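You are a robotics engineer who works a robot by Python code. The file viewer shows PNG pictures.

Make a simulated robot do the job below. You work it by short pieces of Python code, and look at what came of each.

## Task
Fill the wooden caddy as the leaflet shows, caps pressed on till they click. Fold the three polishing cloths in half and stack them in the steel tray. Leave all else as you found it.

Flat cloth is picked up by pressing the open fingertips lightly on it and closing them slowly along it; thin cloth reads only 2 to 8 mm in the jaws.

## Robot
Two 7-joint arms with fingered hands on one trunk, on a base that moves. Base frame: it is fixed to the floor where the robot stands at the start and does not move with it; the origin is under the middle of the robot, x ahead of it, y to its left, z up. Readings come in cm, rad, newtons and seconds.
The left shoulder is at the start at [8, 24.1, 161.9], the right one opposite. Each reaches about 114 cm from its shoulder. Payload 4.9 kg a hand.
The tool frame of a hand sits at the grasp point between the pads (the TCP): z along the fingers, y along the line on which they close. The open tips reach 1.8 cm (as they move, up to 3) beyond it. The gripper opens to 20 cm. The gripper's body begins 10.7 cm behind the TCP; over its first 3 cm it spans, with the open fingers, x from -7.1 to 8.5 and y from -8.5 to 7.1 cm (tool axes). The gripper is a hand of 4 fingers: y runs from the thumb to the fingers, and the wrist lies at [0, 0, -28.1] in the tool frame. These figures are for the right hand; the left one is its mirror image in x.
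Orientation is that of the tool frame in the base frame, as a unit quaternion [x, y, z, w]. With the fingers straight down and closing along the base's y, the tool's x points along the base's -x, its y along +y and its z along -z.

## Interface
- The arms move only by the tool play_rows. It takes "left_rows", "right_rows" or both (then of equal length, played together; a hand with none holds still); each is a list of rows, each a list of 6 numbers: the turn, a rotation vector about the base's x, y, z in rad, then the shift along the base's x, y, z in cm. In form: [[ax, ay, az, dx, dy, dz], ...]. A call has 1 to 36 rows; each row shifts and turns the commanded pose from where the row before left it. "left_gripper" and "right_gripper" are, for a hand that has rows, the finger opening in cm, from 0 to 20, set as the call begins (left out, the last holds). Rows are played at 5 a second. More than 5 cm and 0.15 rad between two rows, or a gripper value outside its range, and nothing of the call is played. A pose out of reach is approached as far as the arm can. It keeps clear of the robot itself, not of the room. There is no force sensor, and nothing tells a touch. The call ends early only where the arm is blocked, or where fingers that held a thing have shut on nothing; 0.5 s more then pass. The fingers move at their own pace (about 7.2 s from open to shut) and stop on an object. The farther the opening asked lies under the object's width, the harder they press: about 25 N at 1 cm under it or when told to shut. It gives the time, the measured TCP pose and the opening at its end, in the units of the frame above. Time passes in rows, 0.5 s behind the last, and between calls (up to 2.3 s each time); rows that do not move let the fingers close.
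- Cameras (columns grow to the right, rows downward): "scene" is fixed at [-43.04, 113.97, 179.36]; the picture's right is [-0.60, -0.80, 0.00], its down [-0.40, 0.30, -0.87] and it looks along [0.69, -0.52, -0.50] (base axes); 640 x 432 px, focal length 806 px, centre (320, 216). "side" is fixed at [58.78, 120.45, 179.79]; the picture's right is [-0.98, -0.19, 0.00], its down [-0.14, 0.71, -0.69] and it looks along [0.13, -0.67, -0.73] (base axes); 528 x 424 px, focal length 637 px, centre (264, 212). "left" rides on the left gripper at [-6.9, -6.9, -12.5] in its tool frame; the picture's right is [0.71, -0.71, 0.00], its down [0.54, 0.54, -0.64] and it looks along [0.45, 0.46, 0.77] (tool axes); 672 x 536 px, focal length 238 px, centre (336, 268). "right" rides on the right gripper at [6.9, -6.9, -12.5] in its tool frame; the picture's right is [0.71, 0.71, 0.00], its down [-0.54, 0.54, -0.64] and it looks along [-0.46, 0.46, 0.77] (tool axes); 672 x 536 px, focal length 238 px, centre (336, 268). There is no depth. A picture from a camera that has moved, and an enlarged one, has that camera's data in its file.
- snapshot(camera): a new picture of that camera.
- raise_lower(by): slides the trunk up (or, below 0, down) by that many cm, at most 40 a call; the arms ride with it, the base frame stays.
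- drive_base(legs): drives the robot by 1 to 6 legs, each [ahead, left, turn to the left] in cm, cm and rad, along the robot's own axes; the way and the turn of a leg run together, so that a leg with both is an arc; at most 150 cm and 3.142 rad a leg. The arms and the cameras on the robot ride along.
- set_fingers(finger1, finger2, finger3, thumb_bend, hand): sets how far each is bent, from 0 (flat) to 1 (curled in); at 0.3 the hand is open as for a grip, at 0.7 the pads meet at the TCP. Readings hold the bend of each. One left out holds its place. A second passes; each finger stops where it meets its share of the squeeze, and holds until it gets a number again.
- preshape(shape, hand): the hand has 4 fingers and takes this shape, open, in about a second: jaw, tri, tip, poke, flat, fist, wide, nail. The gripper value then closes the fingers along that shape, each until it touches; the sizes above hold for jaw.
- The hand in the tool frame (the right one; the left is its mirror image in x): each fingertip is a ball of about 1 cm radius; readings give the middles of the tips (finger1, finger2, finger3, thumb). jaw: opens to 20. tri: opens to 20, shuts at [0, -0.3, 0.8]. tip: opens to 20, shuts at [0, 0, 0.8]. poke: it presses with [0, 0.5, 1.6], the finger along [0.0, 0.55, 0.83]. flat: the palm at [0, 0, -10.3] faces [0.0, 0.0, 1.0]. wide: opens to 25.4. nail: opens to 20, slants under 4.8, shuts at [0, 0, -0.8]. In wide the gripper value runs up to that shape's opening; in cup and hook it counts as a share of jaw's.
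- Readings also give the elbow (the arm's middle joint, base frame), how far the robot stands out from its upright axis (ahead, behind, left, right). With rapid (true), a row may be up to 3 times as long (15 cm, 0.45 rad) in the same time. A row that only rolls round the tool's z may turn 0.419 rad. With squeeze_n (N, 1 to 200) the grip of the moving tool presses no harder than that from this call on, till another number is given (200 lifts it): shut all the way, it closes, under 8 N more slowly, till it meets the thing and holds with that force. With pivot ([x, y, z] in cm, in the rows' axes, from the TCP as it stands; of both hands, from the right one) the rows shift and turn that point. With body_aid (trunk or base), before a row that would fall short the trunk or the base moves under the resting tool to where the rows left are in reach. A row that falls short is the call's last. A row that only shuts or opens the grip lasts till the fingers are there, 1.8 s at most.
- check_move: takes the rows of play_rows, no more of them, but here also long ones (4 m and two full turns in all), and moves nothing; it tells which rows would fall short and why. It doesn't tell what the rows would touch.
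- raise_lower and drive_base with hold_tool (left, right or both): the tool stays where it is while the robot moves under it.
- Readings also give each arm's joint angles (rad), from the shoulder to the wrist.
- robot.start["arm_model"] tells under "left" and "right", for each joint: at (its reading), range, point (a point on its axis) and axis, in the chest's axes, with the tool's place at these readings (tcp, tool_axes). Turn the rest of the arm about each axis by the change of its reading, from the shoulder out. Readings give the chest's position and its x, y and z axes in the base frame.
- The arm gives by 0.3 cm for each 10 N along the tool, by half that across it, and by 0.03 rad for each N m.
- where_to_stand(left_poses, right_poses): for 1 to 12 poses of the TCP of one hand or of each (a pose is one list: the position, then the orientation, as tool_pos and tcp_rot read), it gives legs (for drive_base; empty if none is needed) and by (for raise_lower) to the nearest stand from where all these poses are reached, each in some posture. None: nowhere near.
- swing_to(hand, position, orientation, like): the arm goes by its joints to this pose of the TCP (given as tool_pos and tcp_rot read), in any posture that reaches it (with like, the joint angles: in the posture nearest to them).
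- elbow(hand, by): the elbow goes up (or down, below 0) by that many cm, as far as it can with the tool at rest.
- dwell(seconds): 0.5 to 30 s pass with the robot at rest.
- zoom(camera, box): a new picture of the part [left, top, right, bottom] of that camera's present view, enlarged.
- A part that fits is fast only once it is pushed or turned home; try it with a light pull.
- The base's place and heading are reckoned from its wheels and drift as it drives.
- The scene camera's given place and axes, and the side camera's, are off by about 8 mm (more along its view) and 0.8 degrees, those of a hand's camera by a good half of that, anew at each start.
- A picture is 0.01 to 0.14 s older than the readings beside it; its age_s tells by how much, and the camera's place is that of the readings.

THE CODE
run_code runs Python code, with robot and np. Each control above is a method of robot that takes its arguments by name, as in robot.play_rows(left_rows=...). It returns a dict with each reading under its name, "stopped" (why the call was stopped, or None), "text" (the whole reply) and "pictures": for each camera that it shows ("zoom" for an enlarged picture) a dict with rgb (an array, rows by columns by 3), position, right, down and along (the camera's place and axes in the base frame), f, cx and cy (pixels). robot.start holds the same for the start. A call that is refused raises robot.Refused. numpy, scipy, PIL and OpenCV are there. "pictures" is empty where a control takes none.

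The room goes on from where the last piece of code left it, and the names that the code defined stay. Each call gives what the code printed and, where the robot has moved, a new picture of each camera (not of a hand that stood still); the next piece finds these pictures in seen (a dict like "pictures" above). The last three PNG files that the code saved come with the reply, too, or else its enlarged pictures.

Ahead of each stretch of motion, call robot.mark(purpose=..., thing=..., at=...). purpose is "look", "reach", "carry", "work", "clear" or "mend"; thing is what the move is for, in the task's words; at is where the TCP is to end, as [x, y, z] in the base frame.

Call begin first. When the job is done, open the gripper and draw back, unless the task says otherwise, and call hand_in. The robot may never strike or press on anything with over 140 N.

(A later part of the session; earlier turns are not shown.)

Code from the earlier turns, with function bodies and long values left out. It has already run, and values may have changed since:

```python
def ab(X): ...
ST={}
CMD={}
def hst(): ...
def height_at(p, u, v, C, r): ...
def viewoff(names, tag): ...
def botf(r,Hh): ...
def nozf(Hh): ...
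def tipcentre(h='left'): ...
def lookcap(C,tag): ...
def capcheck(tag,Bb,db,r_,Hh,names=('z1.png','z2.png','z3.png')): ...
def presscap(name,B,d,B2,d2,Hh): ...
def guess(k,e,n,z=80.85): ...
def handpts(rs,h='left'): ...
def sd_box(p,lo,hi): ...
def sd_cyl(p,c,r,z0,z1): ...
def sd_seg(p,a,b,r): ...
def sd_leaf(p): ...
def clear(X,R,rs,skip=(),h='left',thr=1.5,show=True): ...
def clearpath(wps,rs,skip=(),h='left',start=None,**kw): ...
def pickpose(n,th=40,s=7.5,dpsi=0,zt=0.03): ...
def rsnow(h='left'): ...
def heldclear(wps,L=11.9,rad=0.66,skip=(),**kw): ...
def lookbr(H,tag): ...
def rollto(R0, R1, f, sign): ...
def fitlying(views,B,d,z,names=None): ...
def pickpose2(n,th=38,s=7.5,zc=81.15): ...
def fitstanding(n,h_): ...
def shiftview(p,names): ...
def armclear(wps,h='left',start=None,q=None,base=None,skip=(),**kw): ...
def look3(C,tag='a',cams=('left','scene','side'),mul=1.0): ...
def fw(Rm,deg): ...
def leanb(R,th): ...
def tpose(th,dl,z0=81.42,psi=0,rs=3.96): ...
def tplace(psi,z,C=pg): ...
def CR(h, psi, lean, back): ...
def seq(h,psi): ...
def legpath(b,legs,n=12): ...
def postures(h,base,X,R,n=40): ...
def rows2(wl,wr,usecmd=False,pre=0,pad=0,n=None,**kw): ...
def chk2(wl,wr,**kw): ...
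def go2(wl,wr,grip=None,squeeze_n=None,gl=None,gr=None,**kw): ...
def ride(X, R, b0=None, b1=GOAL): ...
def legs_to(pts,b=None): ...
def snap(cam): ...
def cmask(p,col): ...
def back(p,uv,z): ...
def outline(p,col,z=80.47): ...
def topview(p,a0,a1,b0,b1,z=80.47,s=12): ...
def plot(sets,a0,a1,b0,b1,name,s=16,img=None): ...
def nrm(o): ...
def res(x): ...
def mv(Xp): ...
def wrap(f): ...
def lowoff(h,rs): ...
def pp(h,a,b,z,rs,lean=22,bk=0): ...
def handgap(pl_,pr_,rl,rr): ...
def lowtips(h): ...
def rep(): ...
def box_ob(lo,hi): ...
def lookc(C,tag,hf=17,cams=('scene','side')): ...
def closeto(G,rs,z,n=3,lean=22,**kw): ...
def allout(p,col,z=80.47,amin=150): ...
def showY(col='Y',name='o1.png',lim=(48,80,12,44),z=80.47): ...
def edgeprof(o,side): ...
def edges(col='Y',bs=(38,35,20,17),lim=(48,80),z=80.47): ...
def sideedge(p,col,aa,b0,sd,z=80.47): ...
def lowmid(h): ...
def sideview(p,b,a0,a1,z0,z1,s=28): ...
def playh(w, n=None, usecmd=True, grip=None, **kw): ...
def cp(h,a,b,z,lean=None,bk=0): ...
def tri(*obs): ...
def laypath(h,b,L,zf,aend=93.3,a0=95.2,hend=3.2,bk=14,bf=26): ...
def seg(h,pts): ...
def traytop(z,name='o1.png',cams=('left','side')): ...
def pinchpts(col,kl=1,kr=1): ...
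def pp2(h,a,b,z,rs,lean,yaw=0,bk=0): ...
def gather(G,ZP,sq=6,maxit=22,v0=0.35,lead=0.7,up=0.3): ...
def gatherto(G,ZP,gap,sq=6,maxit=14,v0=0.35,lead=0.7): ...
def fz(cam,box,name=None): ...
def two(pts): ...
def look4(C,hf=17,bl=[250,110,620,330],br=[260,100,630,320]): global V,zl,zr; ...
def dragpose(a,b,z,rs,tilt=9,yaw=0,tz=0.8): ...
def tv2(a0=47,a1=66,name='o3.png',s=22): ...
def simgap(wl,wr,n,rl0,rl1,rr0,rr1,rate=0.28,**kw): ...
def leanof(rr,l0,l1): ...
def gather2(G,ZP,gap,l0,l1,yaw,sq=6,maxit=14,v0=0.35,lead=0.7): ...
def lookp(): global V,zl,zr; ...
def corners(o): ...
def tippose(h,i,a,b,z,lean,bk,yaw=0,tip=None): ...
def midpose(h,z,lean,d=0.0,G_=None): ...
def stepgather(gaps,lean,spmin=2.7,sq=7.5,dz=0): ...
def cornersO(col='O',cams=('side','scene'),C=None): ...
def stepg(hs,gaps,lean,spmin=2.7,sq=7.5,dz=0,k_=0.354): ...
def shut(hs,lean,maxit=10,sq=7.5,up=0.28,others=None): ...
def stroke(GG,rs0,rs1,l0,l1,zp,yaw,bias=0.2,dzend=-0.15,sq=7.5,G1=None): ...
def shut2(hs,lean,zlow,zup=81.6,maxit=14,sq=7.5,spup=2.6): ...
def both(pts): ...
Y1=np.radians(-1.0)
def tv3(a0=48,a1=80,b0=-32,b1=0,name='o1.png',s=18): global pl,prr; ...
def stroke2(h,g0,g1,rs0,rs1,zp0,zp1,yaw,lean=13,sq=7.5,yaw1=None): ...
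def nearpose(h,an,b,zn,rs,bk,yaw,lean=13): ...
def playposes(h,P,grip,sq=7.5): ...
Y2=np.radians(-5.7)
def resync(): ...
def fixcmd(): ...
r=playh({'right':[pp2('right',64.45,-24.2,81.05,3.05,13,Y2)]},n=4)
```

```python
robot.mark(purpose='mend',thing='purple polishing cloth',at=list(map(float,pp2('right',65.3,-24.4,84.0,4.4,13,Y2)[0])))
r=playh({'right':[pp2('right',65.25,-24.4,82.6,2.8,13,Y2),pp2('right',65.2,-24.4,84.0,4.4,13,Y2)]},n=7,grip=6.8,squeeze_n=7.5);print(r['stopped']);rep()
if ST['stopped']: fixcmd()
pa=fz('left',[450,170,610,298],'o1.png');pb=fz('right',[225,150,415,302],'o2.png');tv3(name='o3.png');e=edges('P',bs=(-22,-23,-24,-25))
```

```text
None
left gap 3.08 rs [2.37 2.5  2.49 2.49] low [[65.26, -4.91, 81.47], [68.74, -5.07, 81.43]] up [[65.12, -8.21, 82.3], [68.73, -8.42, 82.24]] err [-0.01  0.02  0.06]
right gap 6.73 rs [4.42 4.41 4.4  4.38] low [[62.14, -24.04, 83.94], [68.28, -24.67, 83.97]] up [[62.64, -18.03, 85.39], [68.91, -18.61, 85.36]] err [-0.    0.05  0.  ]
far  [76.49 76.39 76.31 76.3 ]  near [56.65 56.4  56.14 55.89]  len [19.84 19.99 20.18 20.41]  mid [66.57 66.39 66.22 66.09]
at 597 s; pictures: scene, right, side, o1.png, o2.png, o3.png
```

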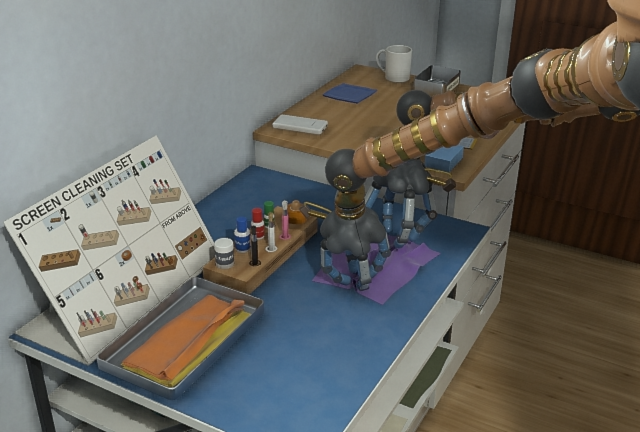

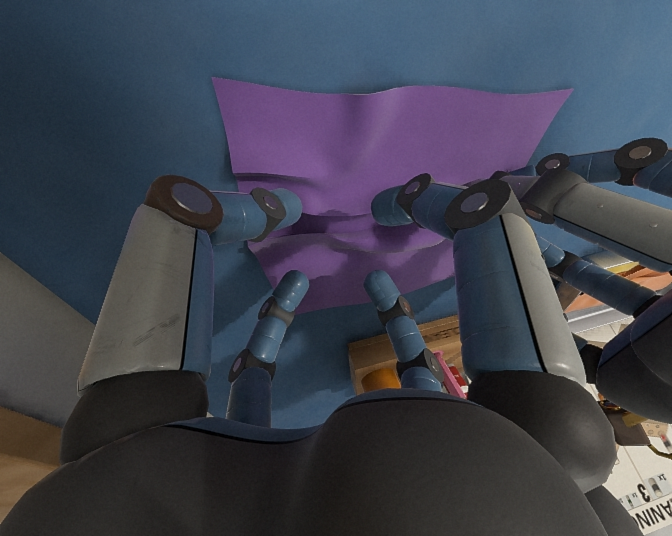

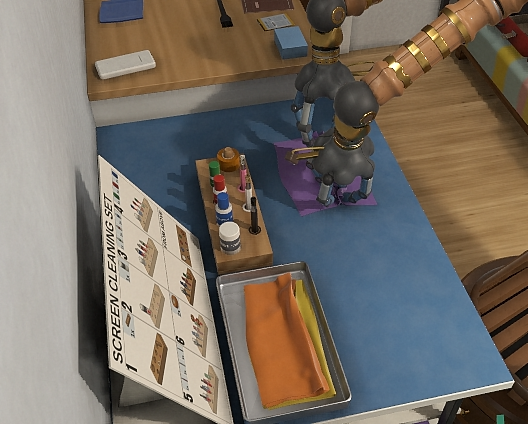

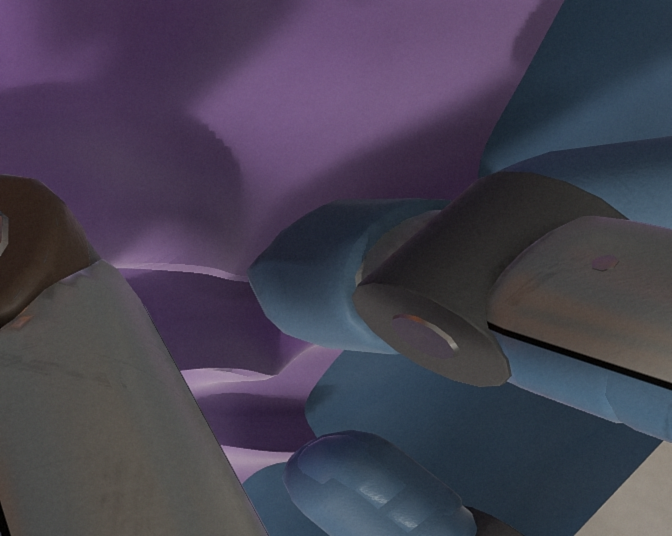

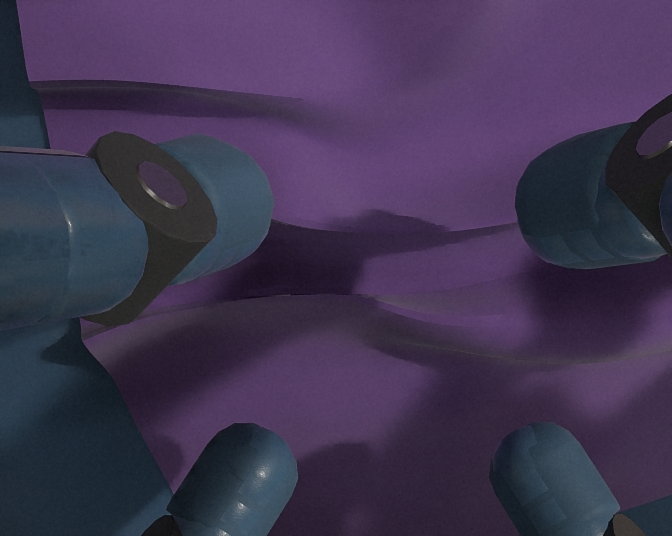

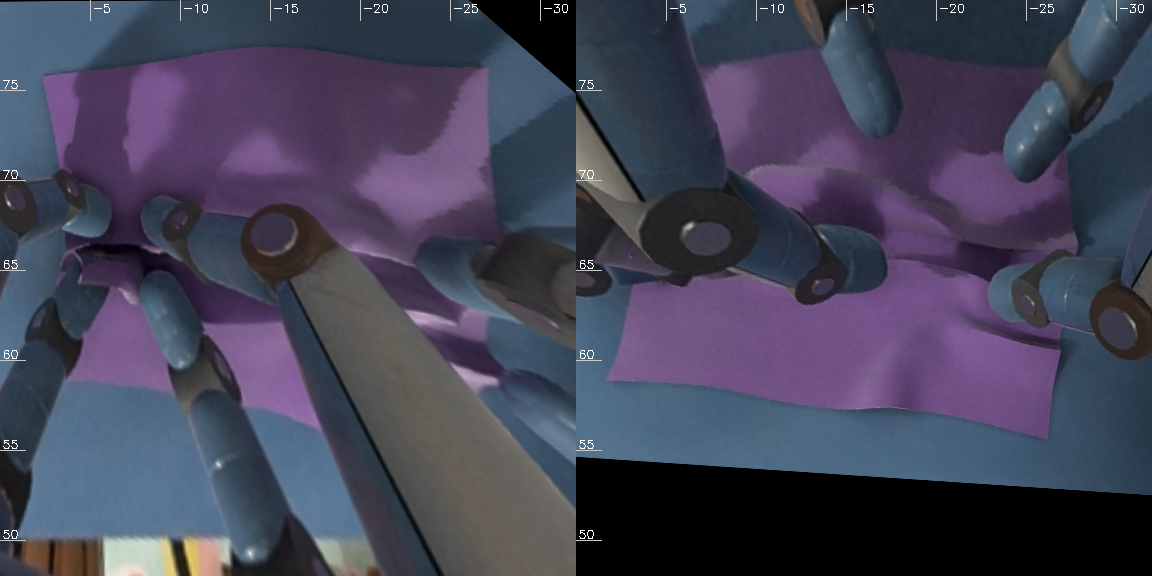

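```python
Y2=np.radians(-3.0)
print(sideedge(snap('right'),'P',(57,58,59,68,69,70,72),-27,-1).round(2))
robot.mark(purpose='work',thing='purple polishing cloth',at=list(map(float,pp2('right',65.2,-25.3,81.05,2.7,13,Y2)[0])))
r=playh({'right':[pp2('right',65.6,-25.1,82.8,4.95,13,Y2),pp2('right',65.6,-25.15,81.05,4.95,13,Y2)]},n=5,grip=7.9,squeeze_n=7.5);print(r['stopped']);rep()
if ST['stopped']: fixcmd()
pb=fz('right',[225,150,415,302],'o1.png')
stroke2('right',(65.6,-25.15),(64.9,-25.35),4.95,3.2,81.05,81.0,Y2)
if ST['stopped']: fixcmd()
pb=fz('right',[225,165,415,317],'o2.png');pa=fz('left',[450,180,610,308],'o3.png');e=edges('P',bs=(-22,-23,-24,-25))
```

```text
[-26.35 -26.45 -26.62 -27.56 -27.5  -27.43    nan]
None
left gap 3.08 rs [2.37 2.5  2.49 2.49] low [[65.22, -4.89, 81.48], [68.69, -5.05, 81.44]] up [[65.07, -8.19, 82.31], [68.68, -8.4, 82.25]] err [-0.06  0.04  0.07]
right gap 7.9 rs [4.95 4.92 4.89 4.8 ] low [[62.15, -24.9, 81.49], [69.0, -25.31, 81.35]] up [[62.4, -18.17, 82.86], [69.39, -18.57, 82.87]] err [-0.05 -0.02  0.33]
STOPPED: stopped in row 7 (right hand): the held thing left the tool; the commanded pose is now the measured one
stopped in row 7 (right hand): the held thing left the tool; the commanded pose is now the measured one
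left gap 3.12 rs [2.37 2.5  2.49 2.49] low [[65.25, -4.91, 81.46], [68.73, -5.07, 81.42]] up [[65.11, -8.2, 82.29], [68.72, -8.41, 82.22]] err [-0.02  0.03  0.05]
right gap 4.22 rs [2.   1.95 2.11 2.77] low [[63.0, -25.04, 81.54], [66.43, -24.7, 81.69]] up [[63.68, -21.71, 82.31], [66.44, -21.91, 82.36]] err [-0.01  0.05  0.13]
left cmd-old [-0.01 -0.06  0.03] pose-cmd [-0.02  0.09  0.02] rot pose/old [-0.  0.  0.]
right cmd-old [-0.06  0.02  0.25] pose-cmd [ 0.05  0.02 -0.12] rot pose/old [-0.01  0.01  0.  ]
far  [76.32 76.19 76.07 76.01]  near [56.62 56.39 56.15 55.91]  len [19.7  19.8  19.92 20.09]  mid [66.47 66.29 66.11 65.96]
at 601 s; pictures: scene, right, side, o1.png, o2.png, o3.png
```

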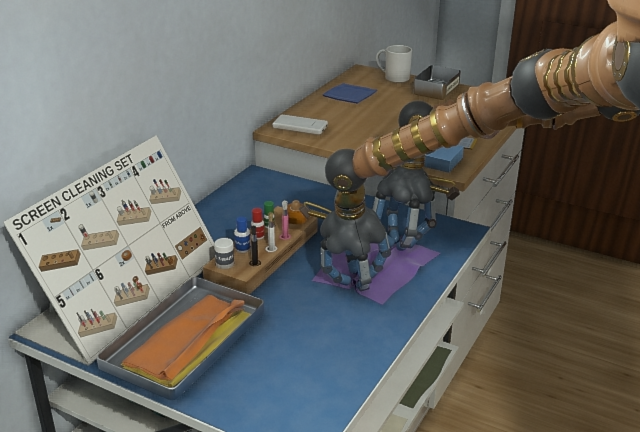

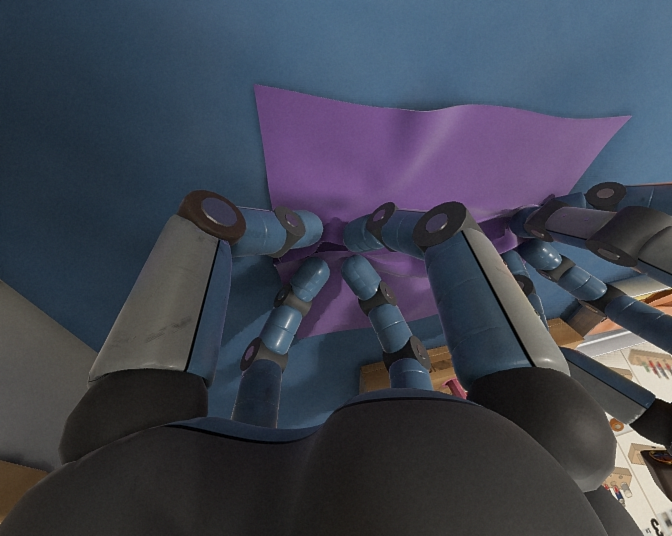

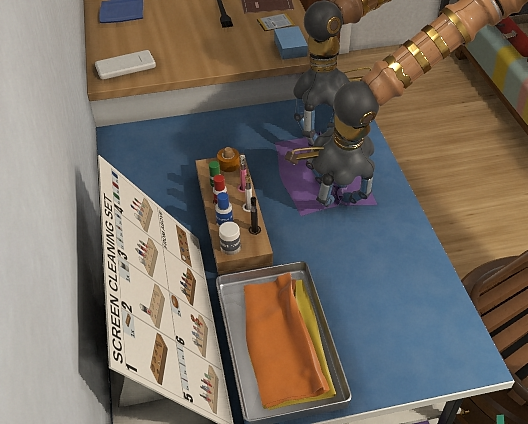

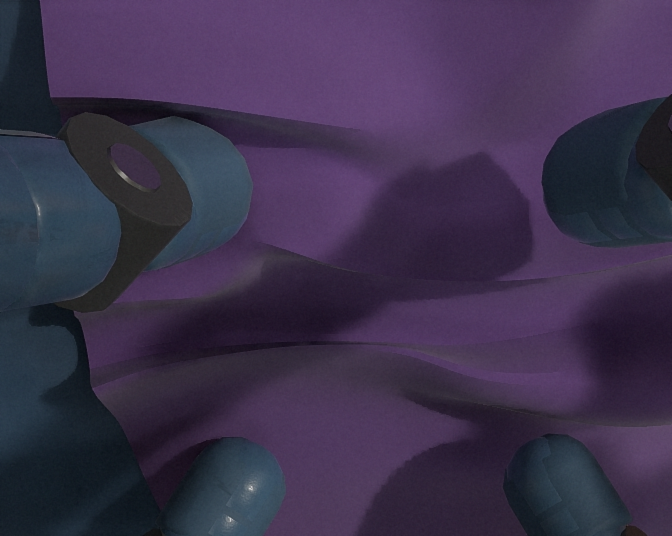

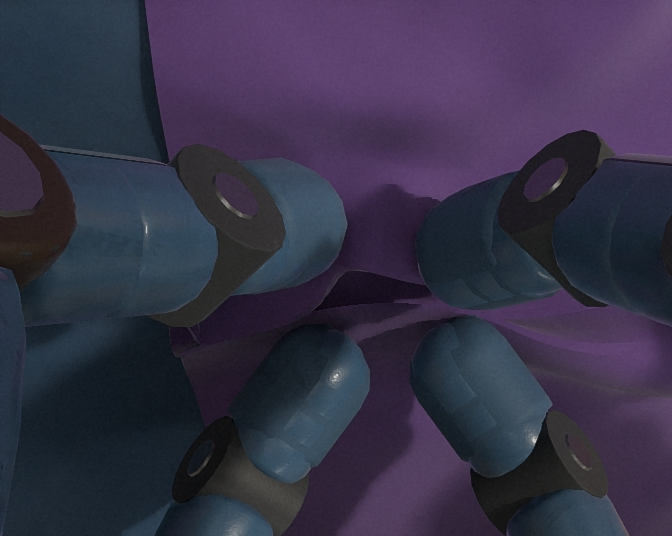

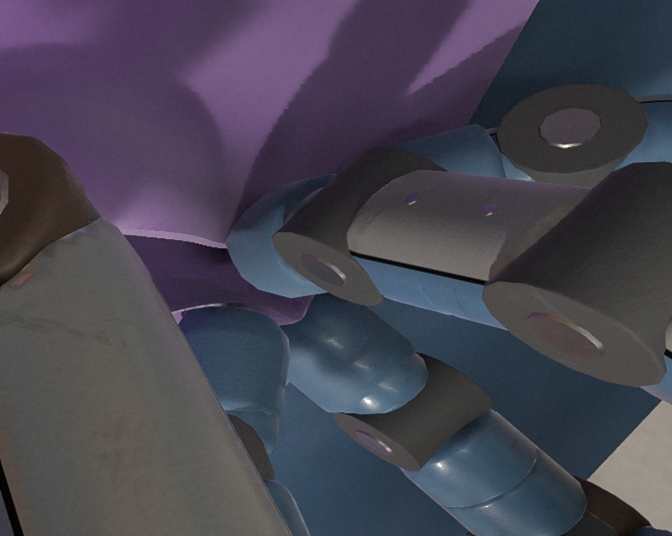

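```python
P=[nearpose('right',62.8,-25.15,z,rs,bk,Y2) for z,rs,bk in[(81.3,2.9,6),(81.3,3.2,11),(81.3,3.5,11),(81.3,3.8,10),(81.3,4.08,9),(81.3,4.36,8),(81.3,4.64,7),(81.25,4.75,6),(81.2,4.75,3),(81.1,4.75,0)]]
robot.mark(purpose='mend',thing='purple polishing cloth',at=list(map(float,P[-1][0])))
playposes('right',P,7.5)
if ST['stopped']: fixcmd()
pb=fz('right',[225,150,415,302],'o1.png');e=edges('P',bs=(-22,-23,-24,-25))
```

```text
None
left gap 3.12 rs [2.37 2.5  2.49 2.49] low [[65.21, -4.92, 81.51], [68.69, -5.08, 81.47]] up [[65.07, -8.22, 82.34], [68.68, -8.42, 82.28]] err [-0.05  0.07  0.07]
right gap 7.6 rs [4.72 4.72 4.68 5.01] low [[62.56, -25.49, 81.42], [69.33, -25.66, 81.55]] up [[63.12, -18.72, 82.86], [69.75, -19.1, 82.91]] err [-0.06 -0.3   0.38]
far  [76.31 76.17 76.07 75.97]  near [56.49 56.2  55.9  55.6 ]  len [19.82 19.97 20.17 20.38]  mid [66.4  66.19 65.99 65.78]
at 603 s; pictures: scene, right, side, o1.png
```

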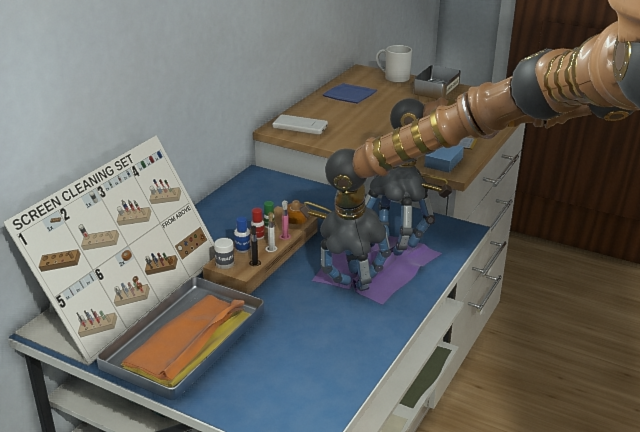

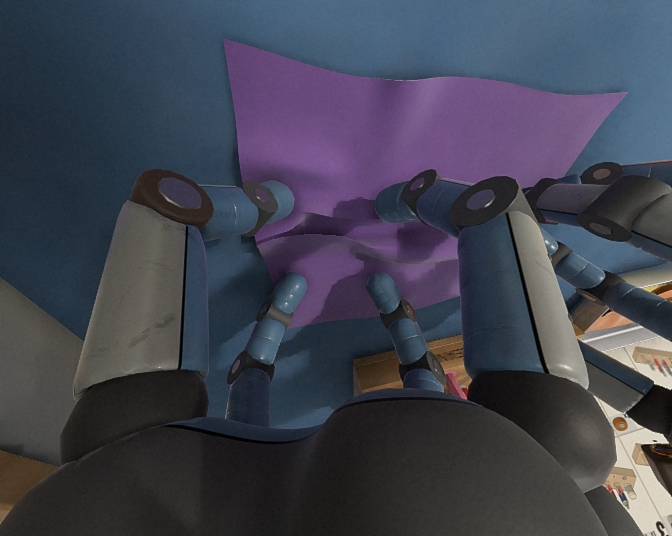

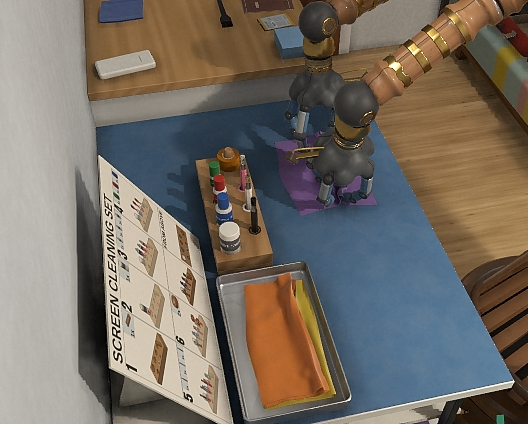

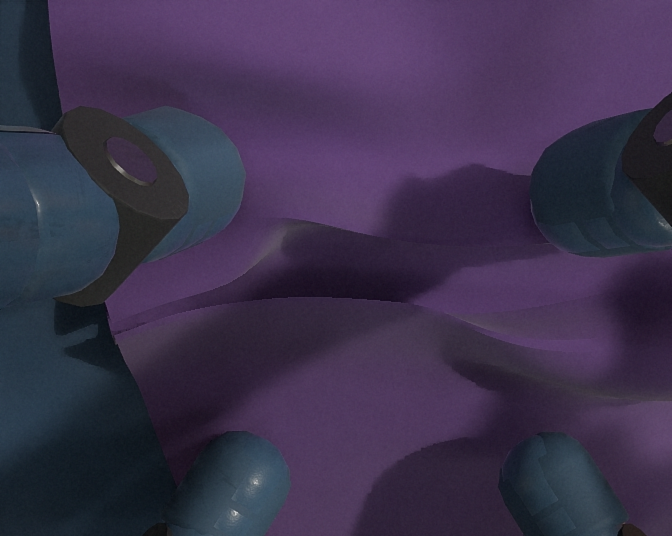

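```python
robot.mark(purpose='work',thing='purple polishing cloth',at=list(map(float,pp2('right',67.8,-25.6,81.0,2.5,13,Y2)[0])))
stroke2('right',(66.1,-25.35),(67.9,-25.65),4.75,2.5,81.0,81.0,Y2)
if ST['stopped']: fixcmd()
pb=fz('right',[225,165,415,317],'o1.png');pa=fz('left',[450,130,610,258],'o2.png');tv3(name='o3.png');e=edges('P',bs=(-22,-23,-24,-25))
```

```text
None
left gap 3.0 rs [2.37 2.37 2.49 2.49] low [[65.32, -5.01, 81.54], [68.7, -5.08, 81.47]] up [[65.19, -8.37, 82.13], [68.7, -8.42, 82.28]] err [-0.04  0.08  0.07]
right gap 2.96 rs [1.5  1.52 1.52 1.87] low [[66.57, -25.19, 81.44], [68.95, -25.05, 81.59]] up [[67.03, -22.82, 82.23], [69.04, -22.99, 82.21]] err [-0.06  0.05  0.08]
far  [76.46 76.33 76.23 76.19]  near [59.32 59.37 59.4  59.41]  len [17.13 16.96 16.84 16.78]  mid [67.89 67.85 67.82 67.8 ]
at 606 s; pictures: scene, right, side, o1.png, o2.png, o3.png
```

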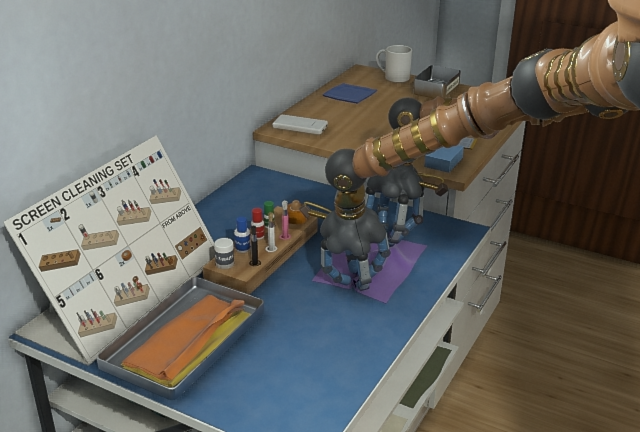

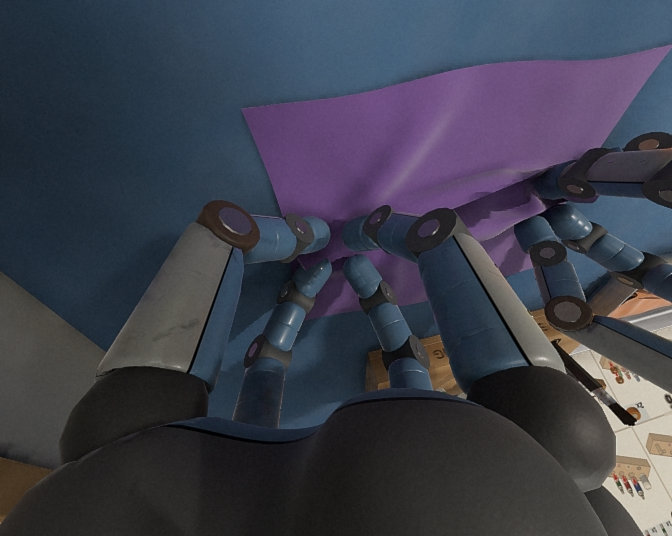

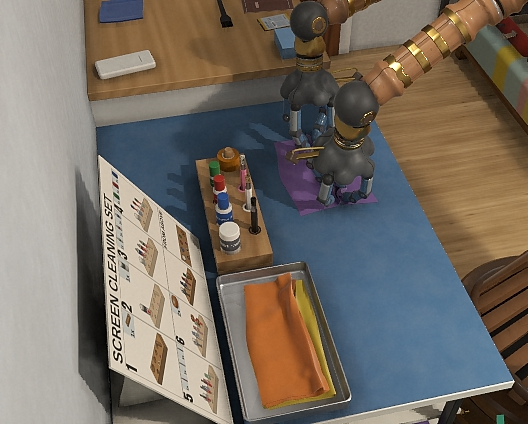

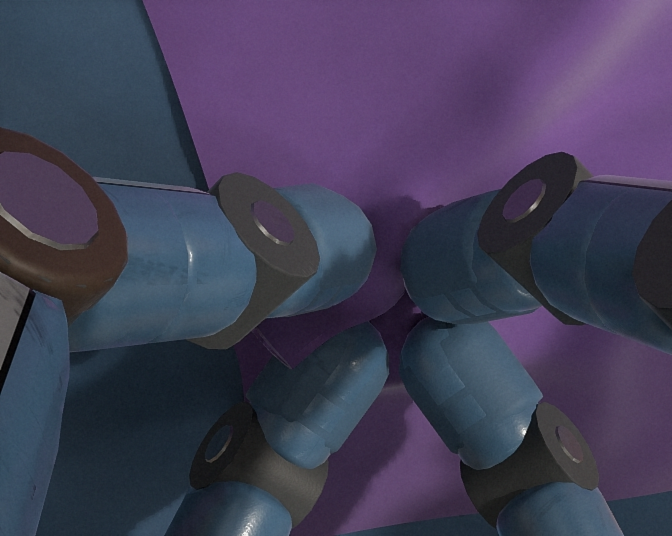

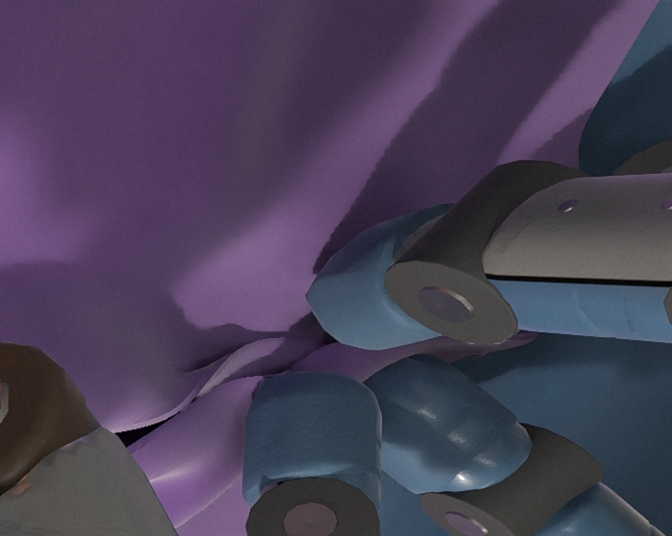

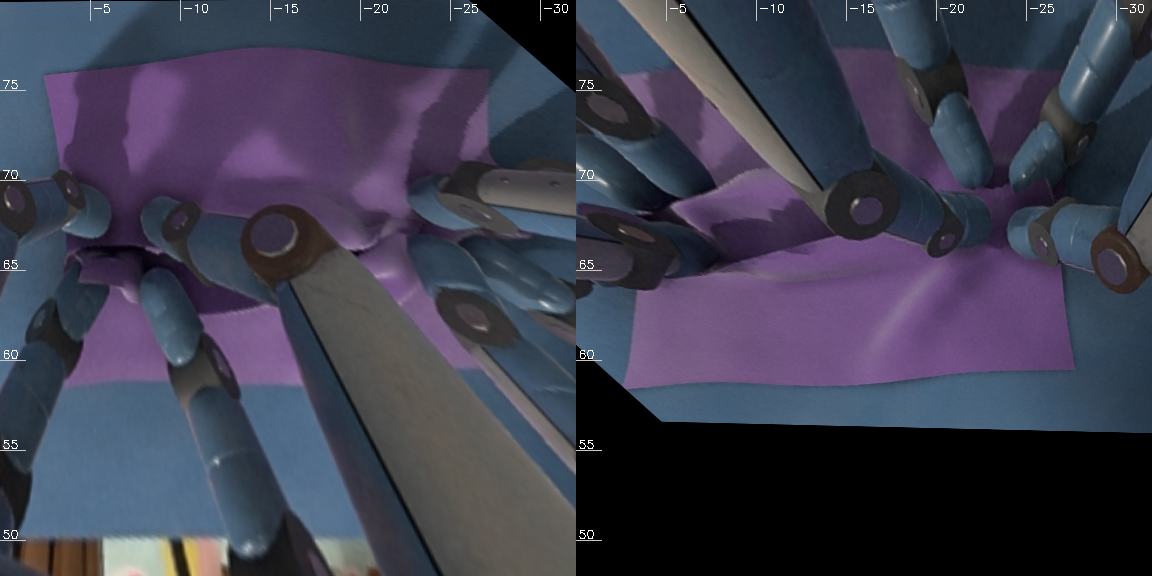

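```python
G={'left':(67.35,-5.05),'right':(67.85,-25.2)};YAW={'left':Y1,'right':Y2}
robot.mark(purpose='work',thing='purple polishing cloth',at=list(map(float,midpose('left',81.5,13)[0])))
shut2(['left','right'],13,{'left':81.15,'right':81.3})
rep()
pb=fz('right',[255,195,395,307],'o1.png');pa=fz('left',[265,195,405,307],'o2.png');ps=fz('side',[290,150,390,230],'o3.png')
```

```text
606.9 (1.56, [[65.64, -4.97, 81.46], [68.53, -5.08, 81.47]], 'in 2.30 e 0.24') (2.62, [[66.55, -25.25, 81.47], [68.74, -25.05, 81.48]], 'in 1.93 e 0.17')
607.8 (0.0, [[65.77, -4.82, 81.52], [68.21, -5.53, 81.46]], 'in 1.59 e 0.53') (2.28, [[66.88, -25.18, 81.45], [68.9, -25.1, 81.58]], 'in 1.86 e -0.01')
608.6 (0.0, [[66.38, -4.47, 81.67], [68.47, -5.09, 81.63]], 'in 1.40 e 0.02') (2.28, [[66.73, -25.34, 81.6], [68.9, -25.14, 81.65]], 'in 1.88 e -0.01')
609.4 (0.0, [[66.22, -4.75, 81.7], [68.36, -5.33, 81.56]], 'in 1.47 e 0.12') (2.01, [[66.68, -25.36, 81.54], [69.04, -25.28, 81.57]], 'in 2.08 e 0.03')
610.0 (0.0, [[66.21, -4.77, 81.7], [68.35, -5.35, 81.56]], 'in 1.47 e 0.12') (1.86, [[66.81, -25.3, 81.48], [69.0, -25.21, 81.62]], 'in 1.98 e 0.03')
610.3 (0.0, [[66.21, -4.77, 81.7], [68.35, -5.35, 81.56]], 'in 1.47 e 0.12') (1.86, [[66.81, -25.3, 81.48], [69.0, -25.21, 81.62]], 'in 1.98 e 0.03')
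610.6 (0.0, [[66.21, -4.76, 81.7], [68.35, -5.34, 81.56]], 'in 1.47 e 0.12') (1.82, [[66.82, -25.29, 81.48], [69.0, -25.2, 81.62]], 'in 1.83 e 0.03')
left gap 0.0 rs [1.09 2.13 1.03 0.78] low [[66.21, -4.76, 81.7], [68.35, -5.34, 81.56]] up [[66.9, -6.82, 81.73], [68.37, -6.75, 81.81]] err [-0.02  0.08  0.12]
right gap 1.82 rs [1.25 1.39 1.41 1.64] low [[66.82, -25.29, 81.48], [69.0, -25.2, 81.62]] up [[67.2, -23.28, 81.99], [69.03, -23.29, 82.03]] err [0.01 0.01 0.03]
at 611 s; pictures: scene, right, left, side, o1.png, o2.png, o3.png
```

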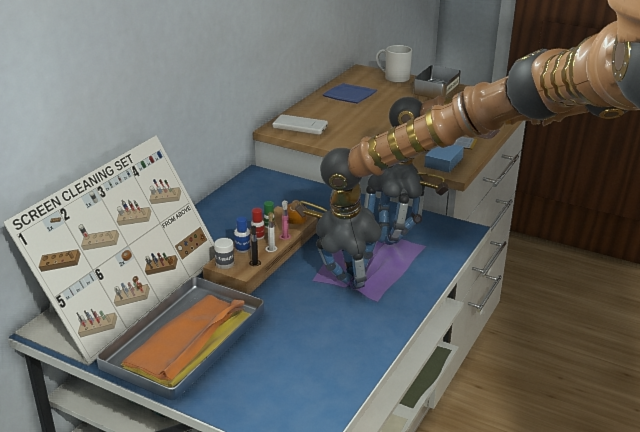

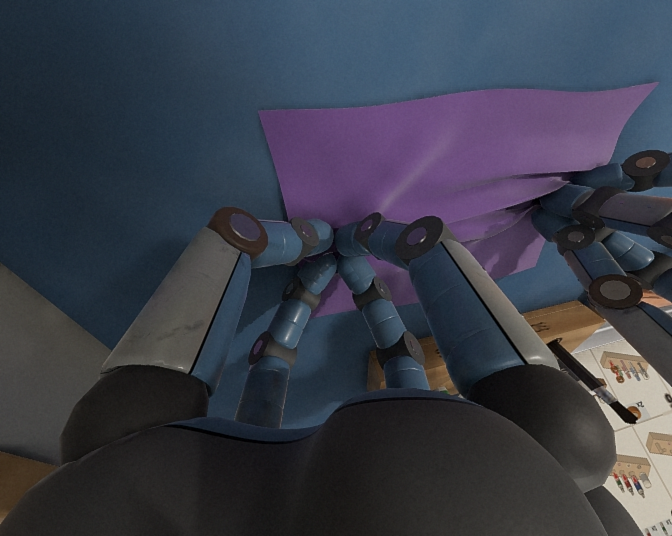

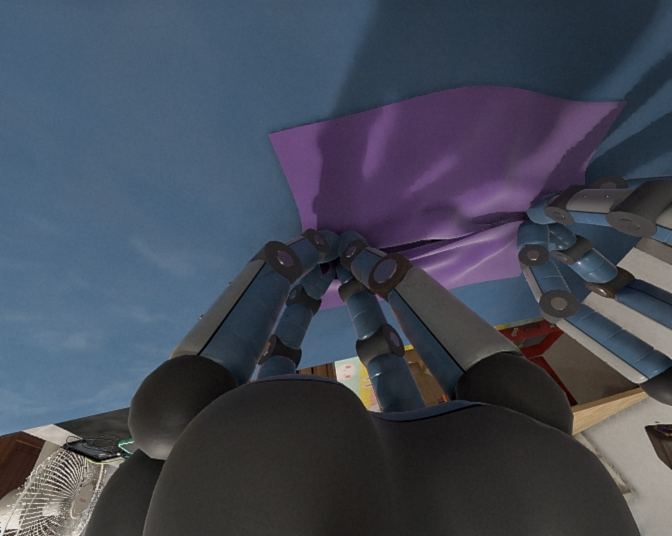

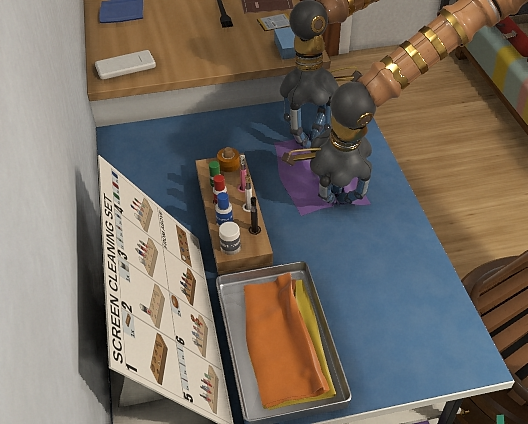

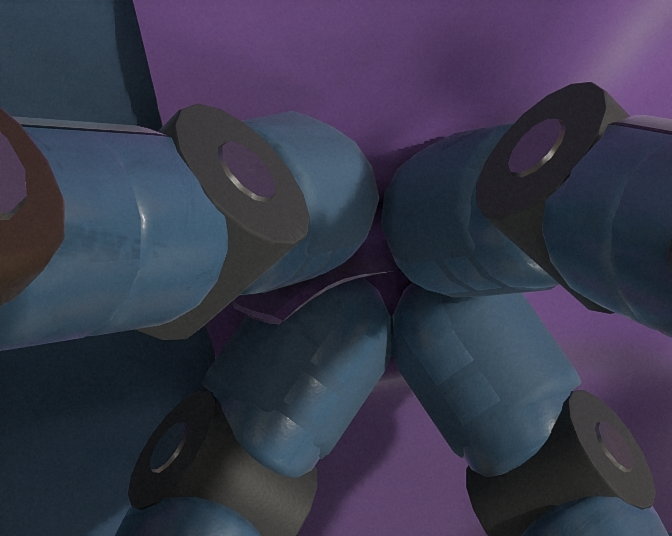

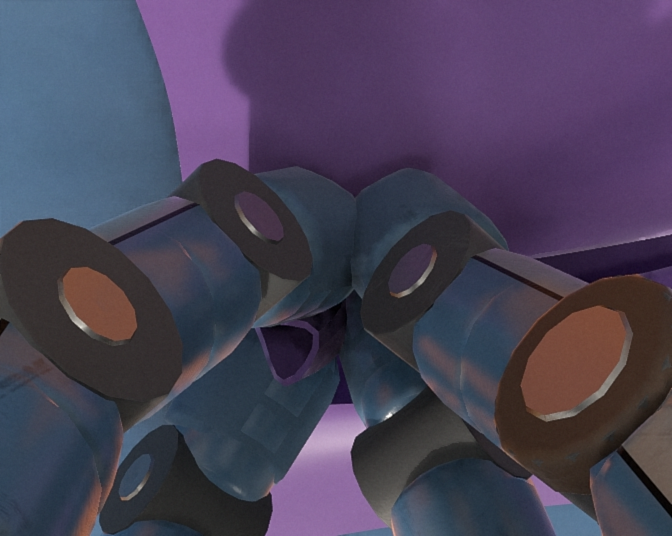

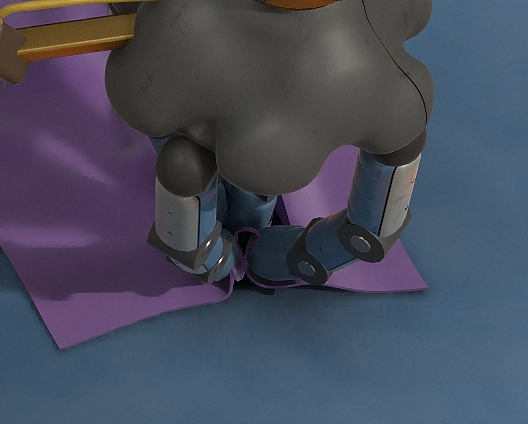

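```python
pc=fz('scene',[310,230,430,311],'o1.png');tv3(name='o2.png')
print(ST['left_fingertips'],ST['left_bend'],ST['right_fingertips'])
e=edges('P',bs=(-4,-5,-6,-24,-25,-26))
fz('left',[300,230,370,286],'o3.png')
```

```text
[[-1.06, 0.26, 1.14], [0.11, 2.13, 0.88], [1.01, 0.2, 1.31], [-0.08, -0.78, 1.21]] [0.68, 0.65, 0.66, 0.7] [[1.25, 0.03, 0.61], [0.02, 1.39, 0.59], [-1.41, 0.07, 0.56], [-0.04, -1.64, 0.65]]
far  [76.   76.13 76.38 76.27 76.23 76.21]  near [60.23 60.28 60.3  59.84 59.77 59.71]  len [15.78 15.85 16.07 16.43 16.46 16.5 ]  mid [68.11 68.2  68.34 68.05 68.   67.96]
at 611 s; pictures: o1.png, o2.png, o3.png
```

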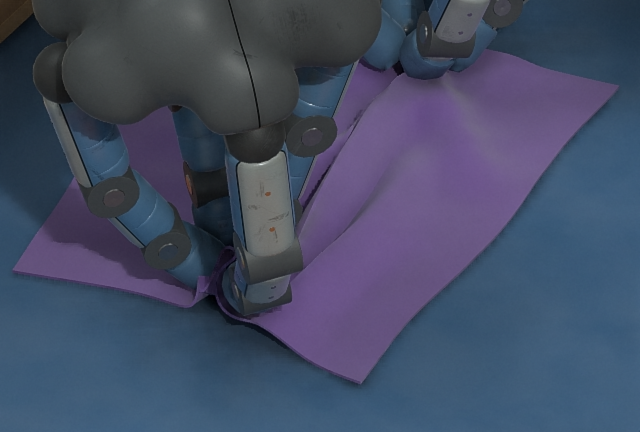

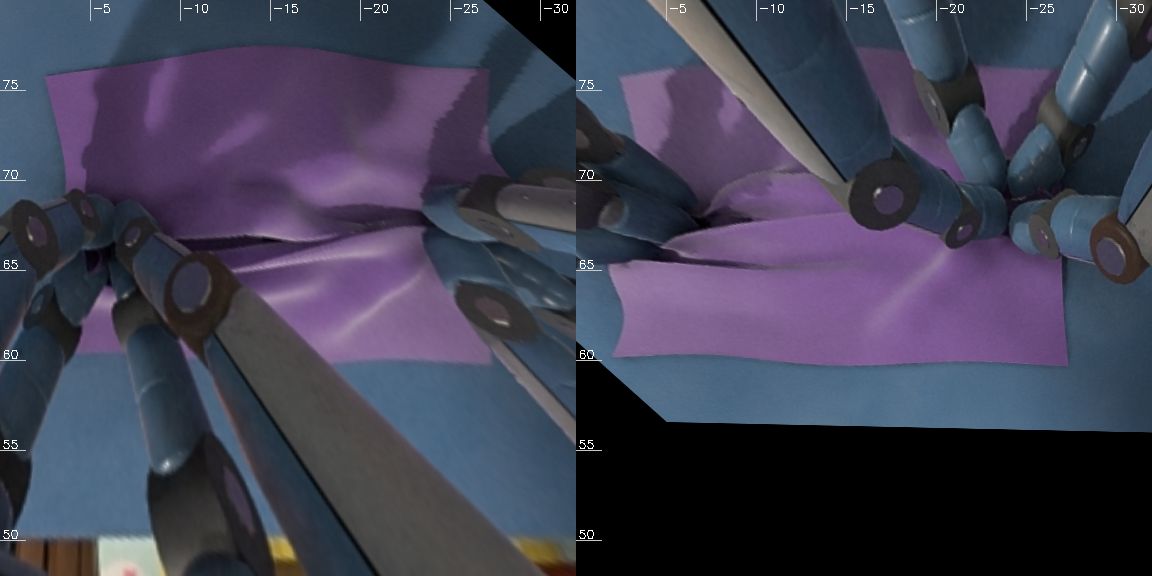

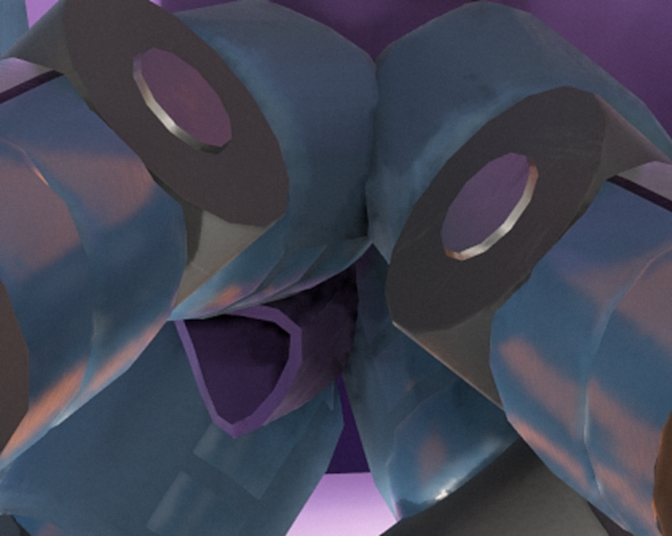

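```python
r=playh({h:[midpose(h,81.5,13)] for h in('left','right')},n=2,grip=0,squeeze_n=25);print(r['stopped']);rep()
if ST['stopped']: fixcmd()
LM={h:lowmid(h) for h in('left','right')}
print({h:ab(CMD[h][0]+CMD[h][1]@LM[h]).round(2) for h in LM})
pb=fz('right',[255,195,395,307],'o1.png');pa=fz('left',[300,230,370,286],'o2.png');ps=fz('side',[290,150,390,230],'o3.png')
```

```text
None
left gap 0.0 rs [1.   1.97 1.   0.71] low [[66.31, -4.88, 81.77], [68.35, -5.38, 81.63]] up [[66.9, -6.69, 81.63], [68.35, -6.63, 81.89]] err [-0.05  0.02  0.1 ]
right gap 1.75 rs [0.81 0.97 1.21 1.41] low [[66.91, -25.03, 81.59], [68.92, -24.92, 81.64]] up [[67.39, -23.68, 82.09], [68.67, -23.53, 82.16]] err [ 0.05  0.03 -0.03]
{'left': array([67.37, -5.15, 81.6 ]), 'right': array([ 67.87, -25.01,  81.64])}
at 611 s; pictures: scene, side, o1.png, o2.png, o3.png
```

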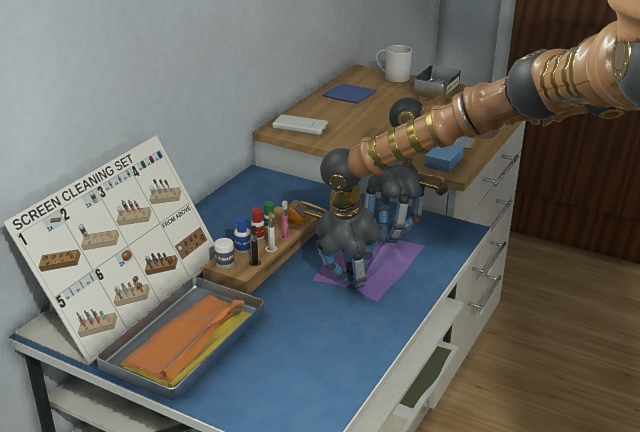

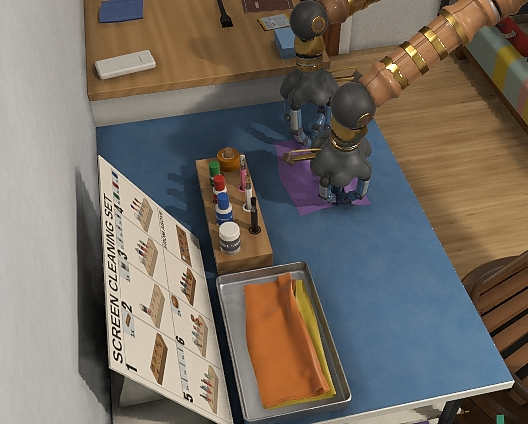

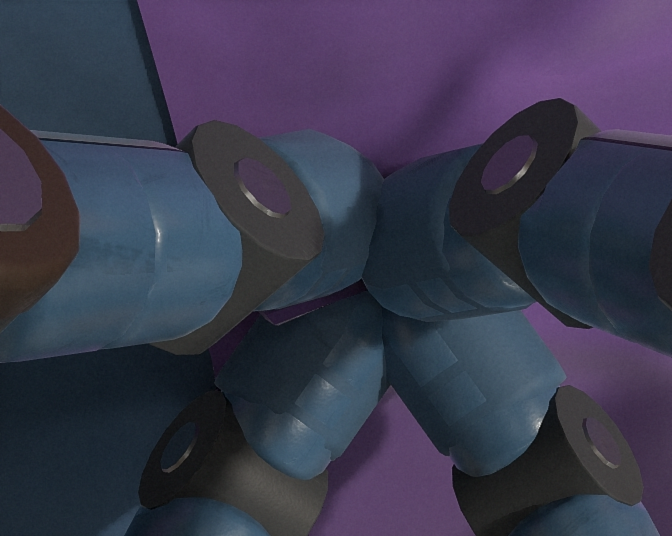

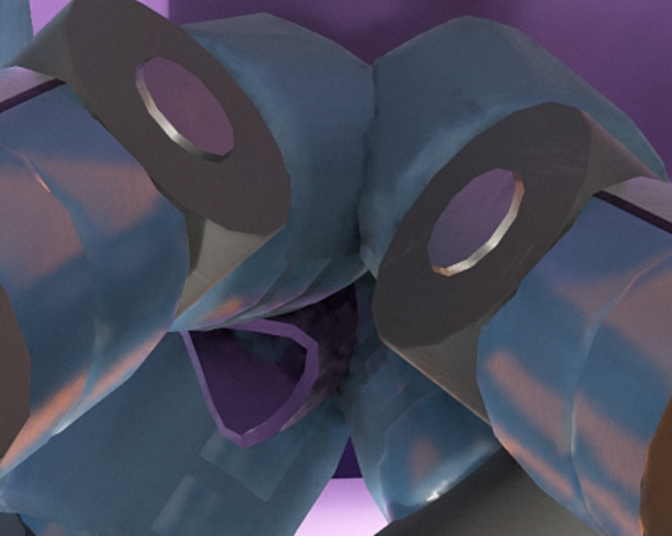

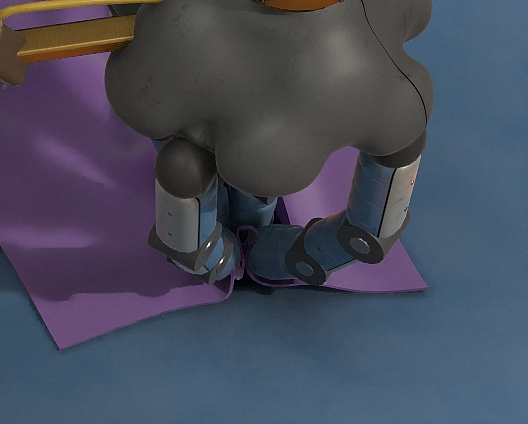

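```python
HB={'left':9.85,'right':-9.85}
w=both([(67.6,-15.1,83.0,0),(67.6,-15.0,86.3,0)])
robot.mark(purpose='carry',thing='purple polishing cloth',at=list(map(float,w['left'][-1][0])))
r=playh(w,n=7);print(r['stopped']);rep()
if ST['stopped']: fixcmd()
ps=fz('side',[260,110,400,222],'o1.png');pc=fz('scene',[305,205,455,306],'o2.png')
```

```text
None
left gap 0.0 rs [1.   1.93 1.05 0.71] low [[66.75, -4.72, 86.43], [68.64, -5.3, 86.29]] up [[67.16, -6.6, 86.44], [68.66, -6.55, 86.55]] err [0.01 0.08 0.06]
right gap 1.6 rs [0.8  1.13 1.23 1.36] low [[66.75, -24.91, 86.15], [68.69, -24.67, 86.17]] up [[67.01, -23.63, 86.82], [68.46, -23.18, 86.71]] err [ 0.07  0.05 -0.04]
at 613 s; pictures: scene, right, left, side, o1.png, o2.png
```

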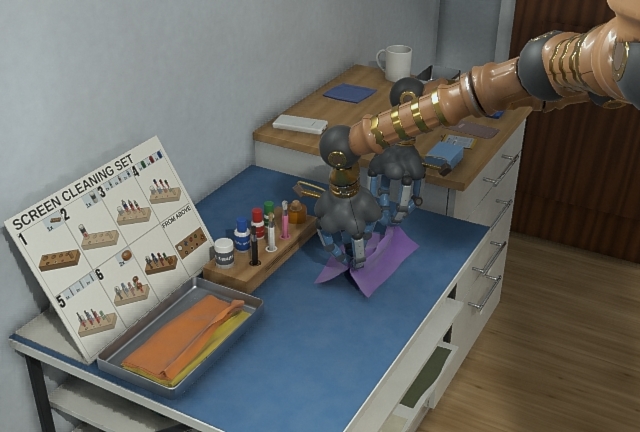

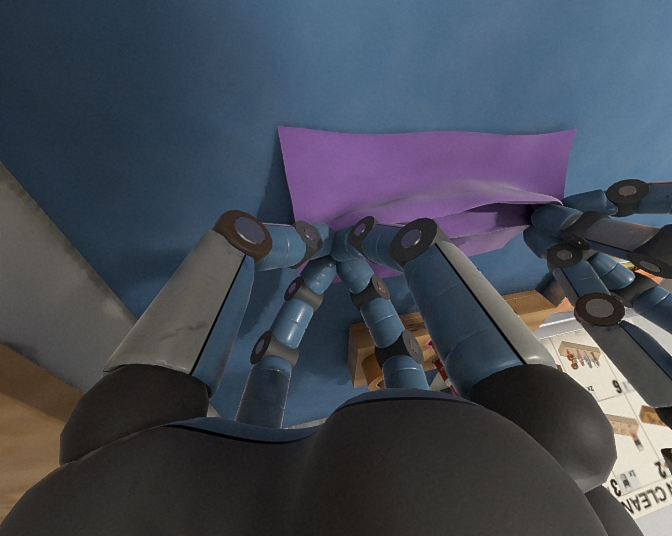

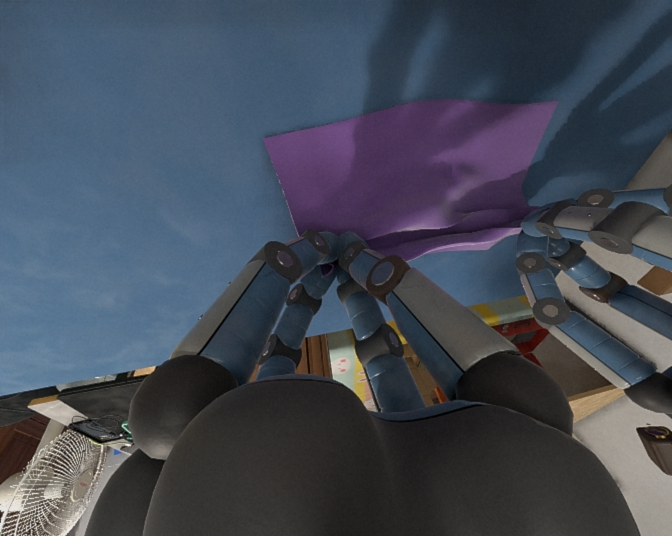

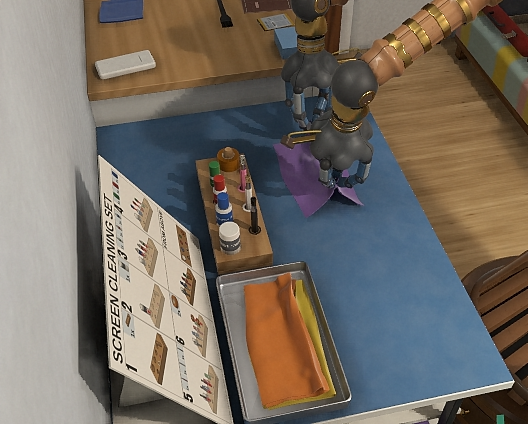

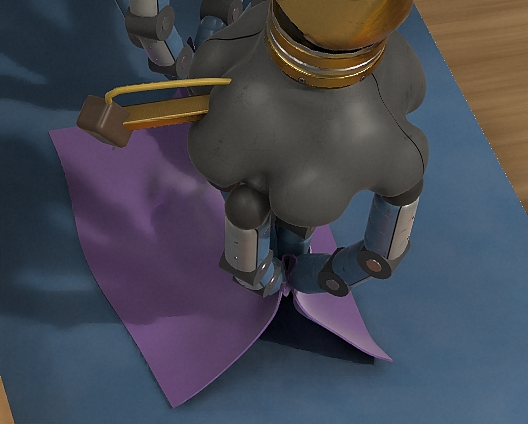

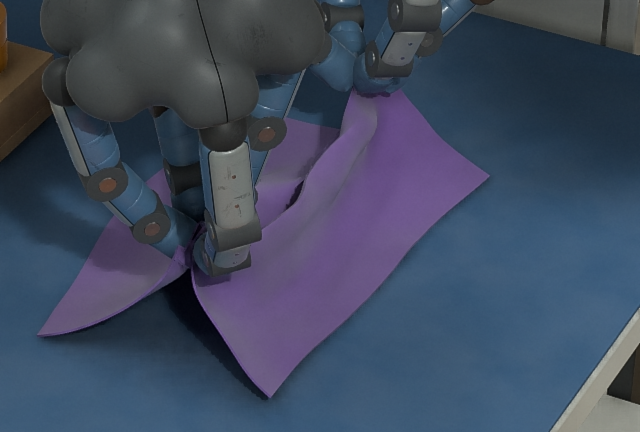

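```python
pl=snap('left');prr=snap('right')
C={}
C['Lfar']=tri((ps,173,407),(pc,38,334),(pl,263.5,139));C['Lnear']=tri((ps,392,360),(pc,271,399),(prr,576,129))
C['Rfar']=tri((ps,49,131),(pl,559,101));C['Rnear']=tri((pc,490,176),(prr,278,126.5))
for k,v in C.items():
    h='left' if k[0]=='L' else 'right';m=lowtips(h)[0].mean(0);d=v-m;print(k,d.round(2),'L(a,z) %.2f  3d %.2f'%(np.hypot(d[0],d[2]),np.linalg.norm(d)))
fz('right',[360,150,600,290],'o1.png');fz('left',[340,160,560,290],'o2.png')
```

```text
[74.92 -1.77 80.58] res [0.01, 0.06, 0.05]
[62.01 -1.85 81.22] res [0.07, 0.07, 0.03]
[ 76.53 -26.26  80.79] res [0.03, 0.03]
[ 60.96 -26.65  80.48] res [0.03, 0.03]
Lfar [ 7.22  3.24 -5.78] L(a,z) 9.25  3d 9.80
Lnear [-5.69  3.16 -5.14] L(a,z) 7.67  3d 8.29
Rfar [ 8.81 -1.47 -5.37] L(a,z) 10.32  3d 10.42
Rnear [-6.76 -1.86 -5.68] L(a,z) 8.82  3d 9.02
at 613 s; pictures: o1.png, o2.png
```

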